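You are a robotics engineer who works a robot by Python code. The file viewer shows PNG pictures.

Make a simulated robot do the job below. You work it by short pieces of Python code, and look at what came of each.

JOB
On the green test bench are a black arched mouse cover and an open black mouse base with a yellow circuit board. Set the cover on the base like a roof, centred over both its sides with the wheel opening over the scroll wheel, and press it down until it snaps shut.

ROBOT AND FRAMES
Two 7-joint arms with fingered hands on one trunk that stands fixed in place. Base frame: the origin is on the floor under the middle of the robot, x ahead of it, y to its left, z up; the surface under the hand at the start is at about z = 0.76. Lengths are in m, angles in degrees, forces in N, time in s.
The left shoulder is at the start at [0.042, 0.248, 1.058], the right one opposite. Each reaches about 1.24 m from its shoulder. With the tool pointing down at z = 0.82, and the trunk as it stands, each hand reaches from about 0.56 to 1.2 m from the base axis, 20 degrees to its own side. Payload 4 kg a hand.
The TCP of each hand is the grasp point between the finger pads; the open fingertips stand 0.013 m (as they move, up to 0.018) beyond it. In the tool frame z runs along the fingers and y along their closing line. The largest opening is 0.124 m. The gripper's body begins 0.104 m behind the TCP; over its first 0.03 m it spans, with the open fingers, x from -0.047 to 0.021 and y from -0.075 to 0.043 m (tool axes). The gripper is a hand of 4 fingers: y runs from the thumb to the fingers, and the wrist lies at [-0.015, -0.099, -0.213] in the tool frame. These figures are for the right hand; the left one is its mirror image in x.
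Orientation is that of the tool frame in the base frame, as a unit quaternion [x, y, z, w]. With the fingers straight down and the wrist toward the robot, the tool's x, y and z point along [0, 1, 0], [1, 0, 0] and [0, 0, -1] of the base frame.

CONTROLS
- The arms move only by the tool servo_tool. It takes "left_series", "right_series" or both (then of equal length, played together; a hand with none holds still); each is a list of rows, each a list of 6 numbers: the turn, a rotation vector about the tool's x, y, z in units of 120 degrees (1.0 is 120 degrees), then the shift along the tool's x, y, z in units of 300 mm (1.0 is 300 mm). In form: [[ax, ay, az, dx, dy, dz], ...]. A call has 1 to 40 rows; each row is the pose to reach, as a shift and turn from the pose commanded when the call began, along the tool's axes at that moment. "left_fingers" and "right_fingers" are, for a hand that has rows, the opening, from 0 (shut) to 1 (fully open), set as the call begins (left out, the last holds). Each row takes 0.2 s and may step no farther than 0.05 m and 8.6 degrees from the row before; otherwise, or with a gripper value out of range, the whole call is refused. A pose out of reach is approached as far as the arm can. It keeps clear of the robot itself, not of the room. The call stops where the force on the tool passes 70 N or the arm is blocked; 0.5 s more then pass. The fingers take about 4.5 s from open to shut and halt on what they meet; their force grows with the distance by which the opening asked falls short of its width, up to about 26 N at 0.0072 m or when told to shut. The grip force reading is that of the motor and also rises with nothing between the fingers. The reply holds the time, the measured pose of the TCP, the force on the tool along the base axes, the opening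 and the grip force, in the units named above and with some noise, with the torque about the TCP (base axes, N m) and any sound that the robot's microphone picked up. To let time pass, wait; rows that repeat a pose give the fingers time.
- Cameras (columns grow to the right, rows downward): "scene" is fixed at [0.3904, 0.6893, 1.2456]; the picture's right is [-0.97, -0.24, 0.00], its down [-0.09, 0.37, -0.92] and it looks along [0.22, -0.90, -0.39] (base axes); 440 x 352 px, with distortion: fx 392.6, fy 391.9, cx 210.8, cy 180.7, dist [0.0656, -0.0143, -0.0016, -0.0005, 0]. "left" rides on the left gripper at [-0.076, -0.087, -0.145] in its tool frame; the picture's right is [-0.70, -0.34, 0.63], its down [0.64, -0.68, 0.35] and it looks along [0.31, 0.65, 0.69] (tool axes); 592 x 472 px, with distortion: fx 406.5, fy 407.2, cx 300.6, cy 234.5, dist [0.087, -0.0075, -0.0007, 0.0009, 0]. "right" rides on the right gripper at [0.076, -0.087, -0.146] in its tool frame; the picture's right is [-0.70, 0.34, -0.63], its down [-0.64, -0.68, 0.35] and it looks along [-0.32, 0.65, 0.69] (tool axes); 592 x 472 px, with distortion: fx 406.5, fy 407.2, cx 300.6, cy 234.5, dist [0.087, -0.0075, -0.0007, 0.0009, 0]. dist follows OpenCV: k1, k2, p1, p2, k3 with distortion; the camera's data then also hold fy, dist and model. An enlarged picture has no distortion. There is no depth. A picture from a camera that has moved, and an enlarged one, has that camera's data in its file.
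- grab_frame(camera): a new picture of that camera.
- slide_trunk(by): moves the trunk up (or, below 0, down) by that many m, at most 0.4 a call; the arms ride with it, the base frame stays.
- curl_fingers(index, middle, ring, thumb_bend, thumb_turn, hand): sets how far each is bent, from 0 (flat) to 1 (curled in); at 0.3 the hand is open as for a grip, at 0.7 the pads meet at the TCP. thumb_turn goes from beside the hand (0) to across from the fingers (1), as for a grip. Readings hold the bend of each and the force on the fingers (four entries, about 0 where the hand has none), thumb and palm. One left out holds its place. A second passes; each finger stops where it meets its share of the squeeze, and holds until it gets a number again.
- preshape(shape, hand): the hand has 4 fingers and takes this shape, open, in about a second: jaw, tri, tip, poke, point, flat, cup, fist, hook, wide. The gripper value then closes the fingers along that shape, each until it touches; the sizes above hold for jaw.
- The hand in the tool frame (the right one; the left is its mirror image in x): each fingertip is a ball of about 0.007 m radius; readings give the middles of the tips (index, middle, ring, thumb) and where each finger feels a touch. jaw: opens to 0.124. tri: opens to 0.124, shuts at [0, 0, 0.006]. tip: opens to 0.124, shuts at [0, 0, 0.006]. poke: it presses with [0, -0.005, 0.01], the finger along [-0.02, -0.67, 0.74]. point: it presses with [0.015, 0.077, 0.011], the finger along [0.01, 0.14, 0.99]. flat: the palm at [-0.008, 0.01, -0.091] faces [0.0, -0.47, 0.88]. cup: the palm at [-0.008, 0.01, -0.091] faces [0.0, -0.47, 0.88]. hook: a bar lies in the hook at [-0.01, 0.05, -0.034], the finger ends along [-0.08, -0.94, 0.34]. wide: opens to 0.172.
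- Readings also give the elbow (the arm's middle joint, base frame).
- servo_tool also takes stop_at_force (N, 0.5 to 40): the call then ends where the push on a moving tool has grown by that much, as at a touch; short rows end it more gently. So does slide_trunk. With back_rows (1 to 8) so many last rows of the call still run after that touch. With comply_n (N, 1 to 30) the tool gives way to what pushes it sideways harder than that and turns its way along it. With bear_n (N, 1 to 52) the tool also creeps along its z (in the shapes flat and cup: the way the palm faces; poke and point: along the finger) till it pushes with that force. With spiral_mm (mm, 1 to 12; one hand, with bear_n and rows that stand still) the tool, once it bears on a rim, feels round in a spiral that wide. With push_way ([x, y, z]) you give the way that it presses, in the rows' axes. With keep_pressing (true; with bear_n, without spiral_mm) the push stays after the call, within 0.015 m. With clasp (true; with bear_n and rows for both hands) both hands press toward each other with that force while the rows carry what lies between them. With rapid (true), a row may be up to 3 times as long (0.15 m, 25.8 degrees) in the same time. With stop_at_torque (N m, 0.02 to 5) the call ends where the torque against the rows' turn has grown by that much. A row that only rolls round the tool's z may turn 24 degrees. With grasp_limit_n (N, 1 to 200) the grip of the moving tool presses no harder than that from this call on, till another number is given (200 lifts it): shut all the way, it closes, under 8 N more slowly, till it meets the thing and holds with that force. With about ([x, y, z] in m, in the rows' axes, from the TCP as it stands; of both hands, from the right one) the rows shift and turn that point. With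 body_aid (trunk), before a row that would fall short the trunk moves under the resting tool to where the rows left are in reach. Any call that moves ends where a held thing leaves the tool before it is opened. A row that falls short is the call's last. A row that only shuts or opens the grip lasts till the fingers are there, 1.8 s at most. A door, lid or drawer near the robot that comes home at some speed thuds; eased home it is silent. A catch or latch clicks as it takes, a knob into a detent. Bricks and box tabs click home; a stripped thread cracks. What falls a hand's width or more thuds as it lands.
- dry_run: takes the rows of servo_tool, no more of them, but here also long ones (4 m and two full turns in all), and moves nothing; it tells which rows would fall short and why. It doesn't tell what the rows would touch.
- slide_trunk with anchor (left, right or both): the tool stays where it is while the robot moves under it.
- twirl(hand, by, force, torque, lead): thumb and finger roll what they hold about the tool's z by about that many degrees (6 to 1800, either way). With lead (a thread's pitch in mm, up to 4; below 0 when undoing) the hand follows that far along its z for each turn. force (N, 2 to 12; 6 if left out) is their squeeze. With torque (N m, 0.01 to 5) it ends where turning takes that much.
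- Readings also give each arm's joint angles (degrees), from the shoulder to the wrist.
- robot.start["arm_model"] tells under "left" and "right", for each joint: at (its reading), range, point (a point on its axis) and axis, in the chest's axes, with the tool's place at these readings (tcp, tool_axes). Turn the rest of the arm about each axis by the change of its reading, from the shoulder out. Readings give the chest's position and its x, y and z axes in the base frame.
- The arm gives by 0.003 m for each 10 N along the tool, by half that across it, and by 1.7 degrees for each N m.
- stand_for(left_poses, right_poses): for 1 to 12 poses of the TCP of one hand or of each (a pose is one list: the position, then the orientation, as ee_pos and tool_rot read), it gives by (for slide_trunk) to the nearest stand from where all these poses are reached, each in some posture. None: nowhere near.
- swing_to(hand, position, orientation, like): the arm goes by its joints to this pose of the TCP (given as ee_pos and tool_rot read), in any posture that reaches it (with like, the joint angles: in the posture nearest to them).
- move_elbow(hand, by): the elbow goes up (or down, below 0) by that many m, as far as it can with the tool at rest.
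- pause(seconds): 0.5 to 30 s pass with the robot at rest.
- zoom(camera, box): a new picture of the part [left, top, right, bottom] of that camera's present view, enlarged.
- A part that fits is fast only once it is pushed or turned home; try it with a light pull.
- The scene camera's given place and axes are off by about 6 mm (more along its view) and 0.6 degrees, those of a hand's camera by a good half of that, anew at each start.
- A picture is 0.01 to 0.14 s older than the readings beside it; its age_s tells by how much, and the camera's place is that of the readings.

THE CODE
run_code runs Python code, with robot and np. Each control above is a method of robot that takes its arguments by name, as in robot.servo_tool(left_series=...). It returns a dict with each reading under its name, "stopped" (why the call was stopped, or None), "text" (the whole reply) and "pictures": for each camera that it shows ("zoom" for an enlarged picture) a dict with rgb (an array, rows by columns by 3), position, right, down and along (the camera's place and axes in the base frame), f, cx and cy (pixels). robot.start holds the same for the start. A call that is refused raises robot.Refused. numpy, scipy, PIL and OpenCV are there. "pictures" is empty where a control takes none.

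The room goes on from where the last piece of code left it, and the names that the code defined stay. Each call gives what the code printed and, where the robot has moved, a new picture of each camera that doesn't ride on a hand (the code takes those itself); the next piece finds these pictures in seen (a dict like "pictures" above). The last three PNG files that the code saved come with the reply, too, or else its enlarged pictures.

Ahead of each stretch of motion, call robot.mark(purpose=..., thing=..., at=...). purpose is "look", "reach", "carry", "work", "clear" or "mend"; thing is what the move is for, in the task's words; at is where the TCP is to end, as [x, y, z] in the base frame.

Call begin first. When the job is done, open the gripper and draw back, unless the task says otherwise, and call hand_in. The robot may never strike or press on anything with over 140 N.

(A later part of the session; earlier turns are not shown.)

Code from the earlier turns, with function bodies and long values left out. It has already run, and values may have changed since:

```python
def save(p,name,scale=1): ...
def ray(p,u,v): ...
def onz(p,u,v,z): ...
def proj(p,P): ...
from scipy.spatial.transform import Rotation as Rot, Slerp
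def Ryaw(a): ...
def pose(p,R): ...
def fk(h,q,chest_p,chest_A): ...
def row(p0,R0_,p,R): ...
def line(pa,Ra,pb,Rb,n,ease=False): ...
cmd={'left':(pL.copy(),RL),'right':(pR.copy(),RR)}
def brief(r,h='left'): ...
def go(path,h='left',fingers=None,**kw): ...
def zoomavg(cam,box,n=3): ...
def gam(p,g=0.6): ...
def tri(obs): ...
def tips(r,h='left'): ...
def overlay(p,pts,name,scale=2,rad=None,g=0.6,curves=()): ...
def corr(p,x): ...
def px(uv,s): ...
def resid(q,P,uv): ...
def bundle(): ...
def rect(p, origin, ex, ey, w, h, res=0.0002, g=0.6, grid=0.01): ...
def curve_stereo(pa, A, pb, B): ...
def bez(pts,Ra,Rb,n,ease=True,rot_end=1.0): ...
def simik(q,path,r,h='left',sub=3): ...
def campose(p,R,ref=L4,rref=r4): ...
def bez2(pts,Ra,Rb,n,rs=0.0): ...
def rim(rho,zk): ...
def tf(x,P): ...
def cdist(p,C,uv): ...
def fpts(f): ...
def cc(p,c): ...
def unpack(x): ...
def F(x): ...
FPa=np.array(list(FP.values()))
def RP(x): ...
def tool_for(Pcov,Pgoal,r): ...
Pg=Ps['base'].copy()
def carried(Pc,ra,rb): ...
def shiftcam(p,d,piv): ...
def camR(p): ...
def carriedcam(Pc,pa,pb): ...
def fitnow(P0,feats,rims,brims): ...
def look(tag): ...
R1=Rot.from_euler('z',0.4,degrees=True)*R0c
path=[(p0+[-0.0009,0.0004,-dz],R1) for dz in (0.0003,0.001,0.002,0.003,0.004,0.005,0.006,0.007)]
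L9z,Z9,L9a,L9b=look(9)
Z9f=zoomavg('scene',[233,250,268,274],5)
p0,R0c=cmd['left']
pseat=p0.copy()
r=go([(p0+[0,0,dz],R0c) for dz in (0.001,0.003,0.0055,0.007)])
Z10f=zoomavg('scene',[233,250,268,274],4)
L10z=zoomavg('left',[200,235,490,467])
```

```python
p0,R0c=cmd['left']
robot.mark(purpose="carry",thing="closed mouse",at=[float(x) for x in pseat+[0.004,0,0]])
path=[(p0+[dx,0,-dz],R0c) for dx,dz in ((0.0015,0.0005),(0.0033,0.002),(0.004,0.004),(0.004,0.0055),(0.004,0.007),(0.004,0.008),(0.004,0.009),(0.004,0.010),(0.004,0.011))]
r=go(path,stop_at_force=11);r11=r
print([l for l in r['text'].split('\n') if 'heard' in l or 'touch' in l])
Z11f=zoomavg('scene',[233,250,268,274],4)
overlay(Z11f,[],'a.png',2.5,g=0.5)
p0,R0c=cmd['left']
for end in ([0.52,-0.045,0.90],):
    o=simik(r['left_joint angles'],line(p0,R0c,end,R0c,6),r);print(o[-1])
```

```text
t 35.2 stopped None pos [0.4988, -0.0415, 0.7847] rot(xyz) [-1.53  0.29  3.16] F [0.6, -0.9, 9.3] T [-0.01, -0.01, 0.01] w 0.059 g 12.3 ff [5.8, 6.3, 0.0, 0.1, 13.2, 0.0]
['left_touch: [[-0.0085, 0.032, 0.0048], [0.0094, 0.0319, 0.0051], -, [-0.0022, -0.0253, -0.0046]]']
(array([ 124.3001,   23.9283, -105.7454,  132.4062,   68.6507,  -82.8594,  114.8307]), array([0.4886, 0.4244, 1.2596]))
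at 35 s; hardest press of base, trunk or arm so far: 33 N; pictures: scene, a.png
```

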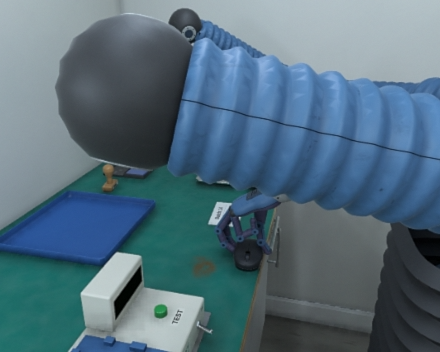

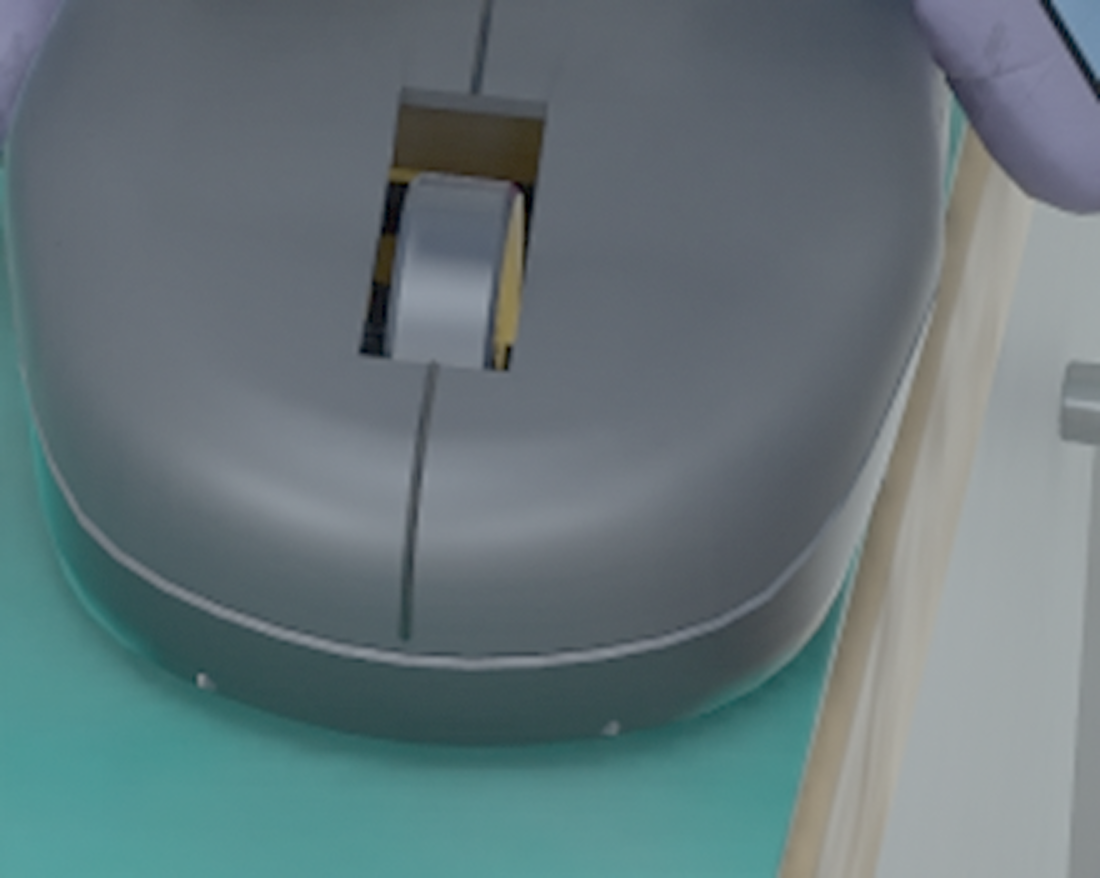

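```python
p0,R0c=cmd['left'];end=np.array([0.52,-0.045,0.91])
robot.mark(purpose="clear",thing="closed mouse",at=[float(x) for x in end])
r=go([(p0+[0,0,0.0022],R0c)]*4,fingers=0.68)
if r['left_grip_width']>0.074:
    p0,R0c=cmd['left']
    r=go(bez([p0,p0+[0,0,0.05],p0+[0,0,0.08],end],R0c,R0c,10),fingers=1.0)
print([l for l in r['text'].split('\n') if 'heard' in l or 'touch' in l or 'elbow' in l])
Z12=zoomavg('scene',[220,226,280,274],4);L12=robot.grab_frame(camera='left')['pictures']['left'];S12=robot.grab_frame(camera='scene')['pictures']['scene']
overlay(Z12,[],'a.png',2.5);save(L12,'b.png',1.5);save(S12,'c.png',2.5)
```

```text
t 36.4 stopped None pos [0.4981, -0.0422, 0.782] rot(xyz) [-1.61  0.37  3.16] F [-0.7, -1.0, -0.4] T [-0.02, -0.06, 0.0] w 0.0845 g 0.1 ff [0.1, 0.0, 0.0, 0.0, 0.0, 0.0]
t 38.8 stopped None pos [0.5188, -0.0467, 0.9099] rot(xyz) [-1.69  0.45  3.07] F [-0.2, -0.3, -0.4] T [0.02, 0.02, 0.03] w 0.1234 g 0.1 ff [0.1, 0.0, 0.1, 0.0, 0.0, 0.0]
['left_elbow: [0.4877, 0.424, 1.2656]', 'right_elbow: [0.3932, -0.6299, 1.0087]']
at 39 s; hardest press of base, trunk or arm so far: 33 N; pictures: scene, a.png, b.png, c.png
```

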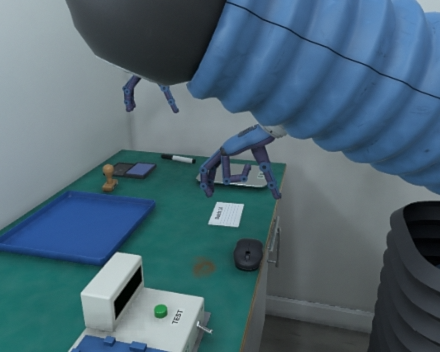

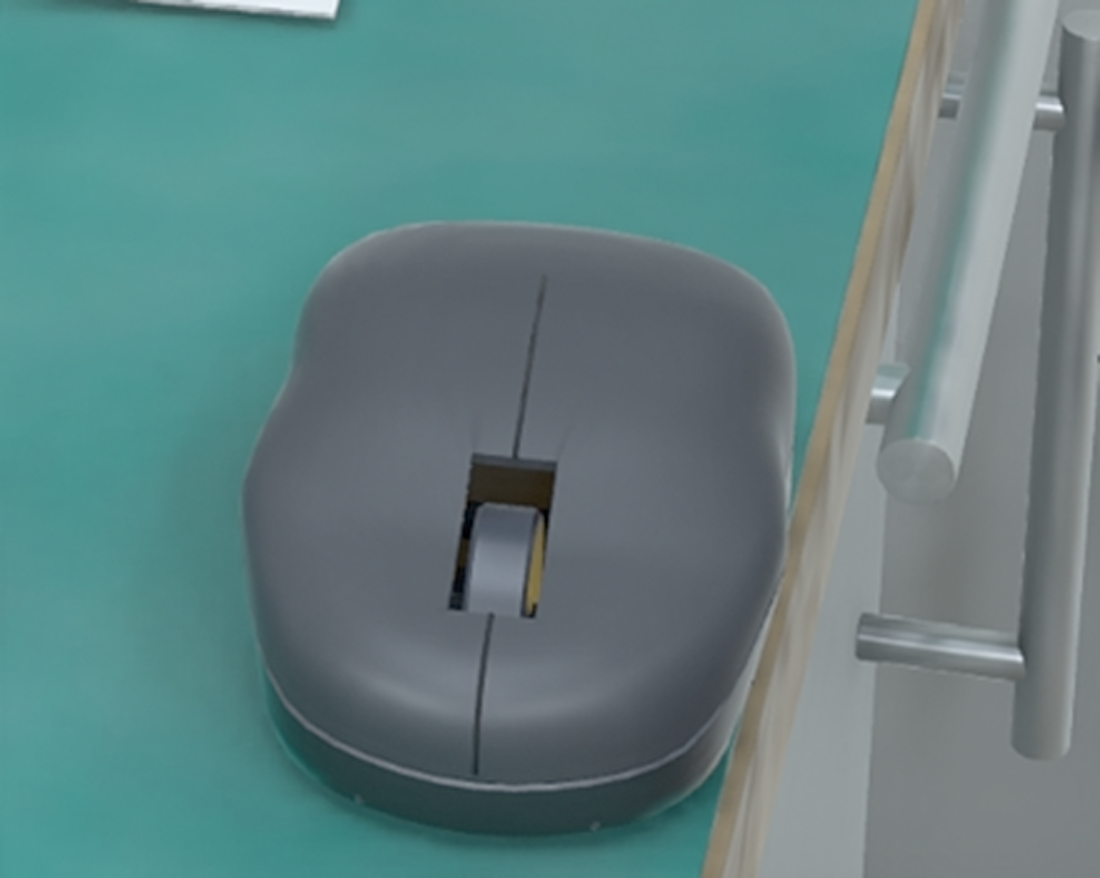

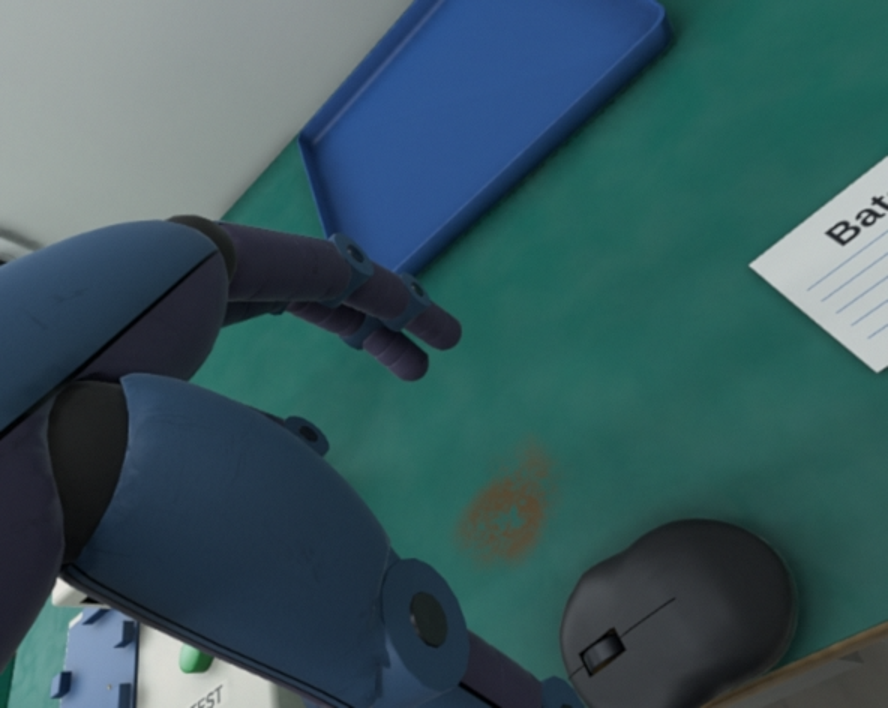

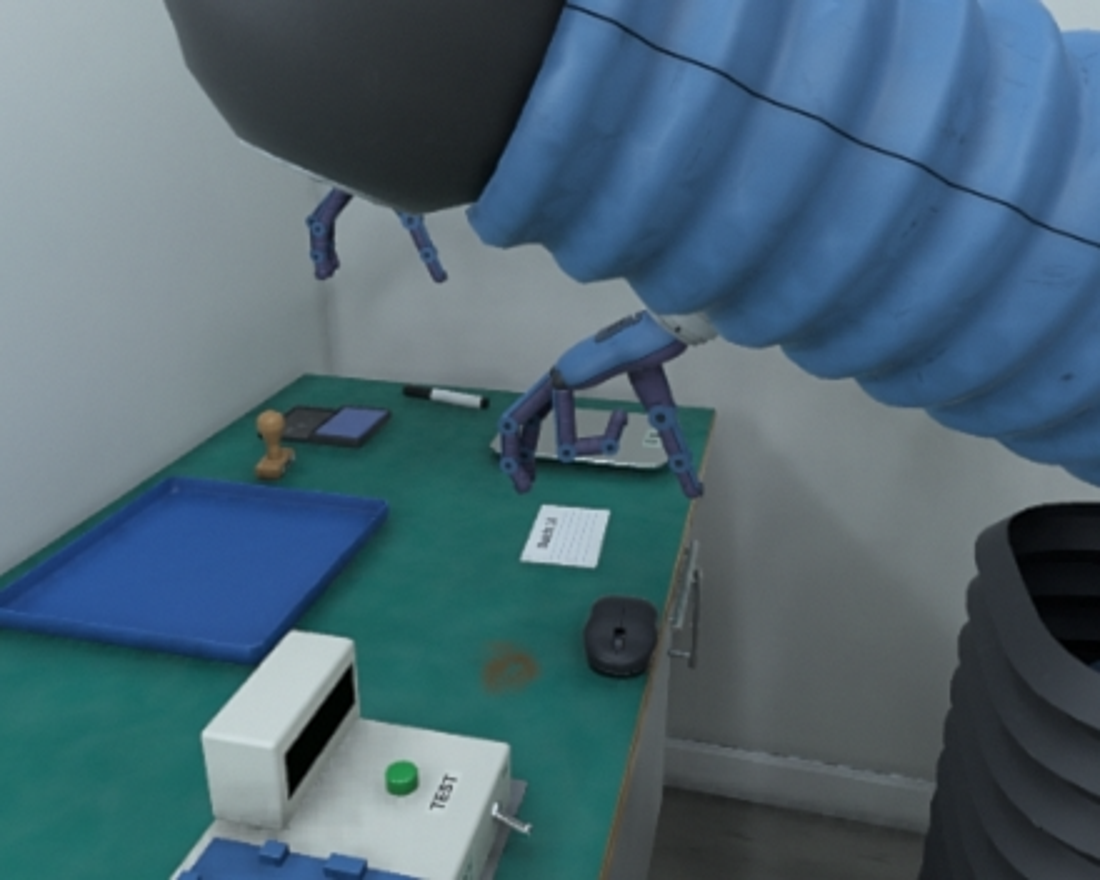

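Request:
hand_in()

```text
Handed in.
```

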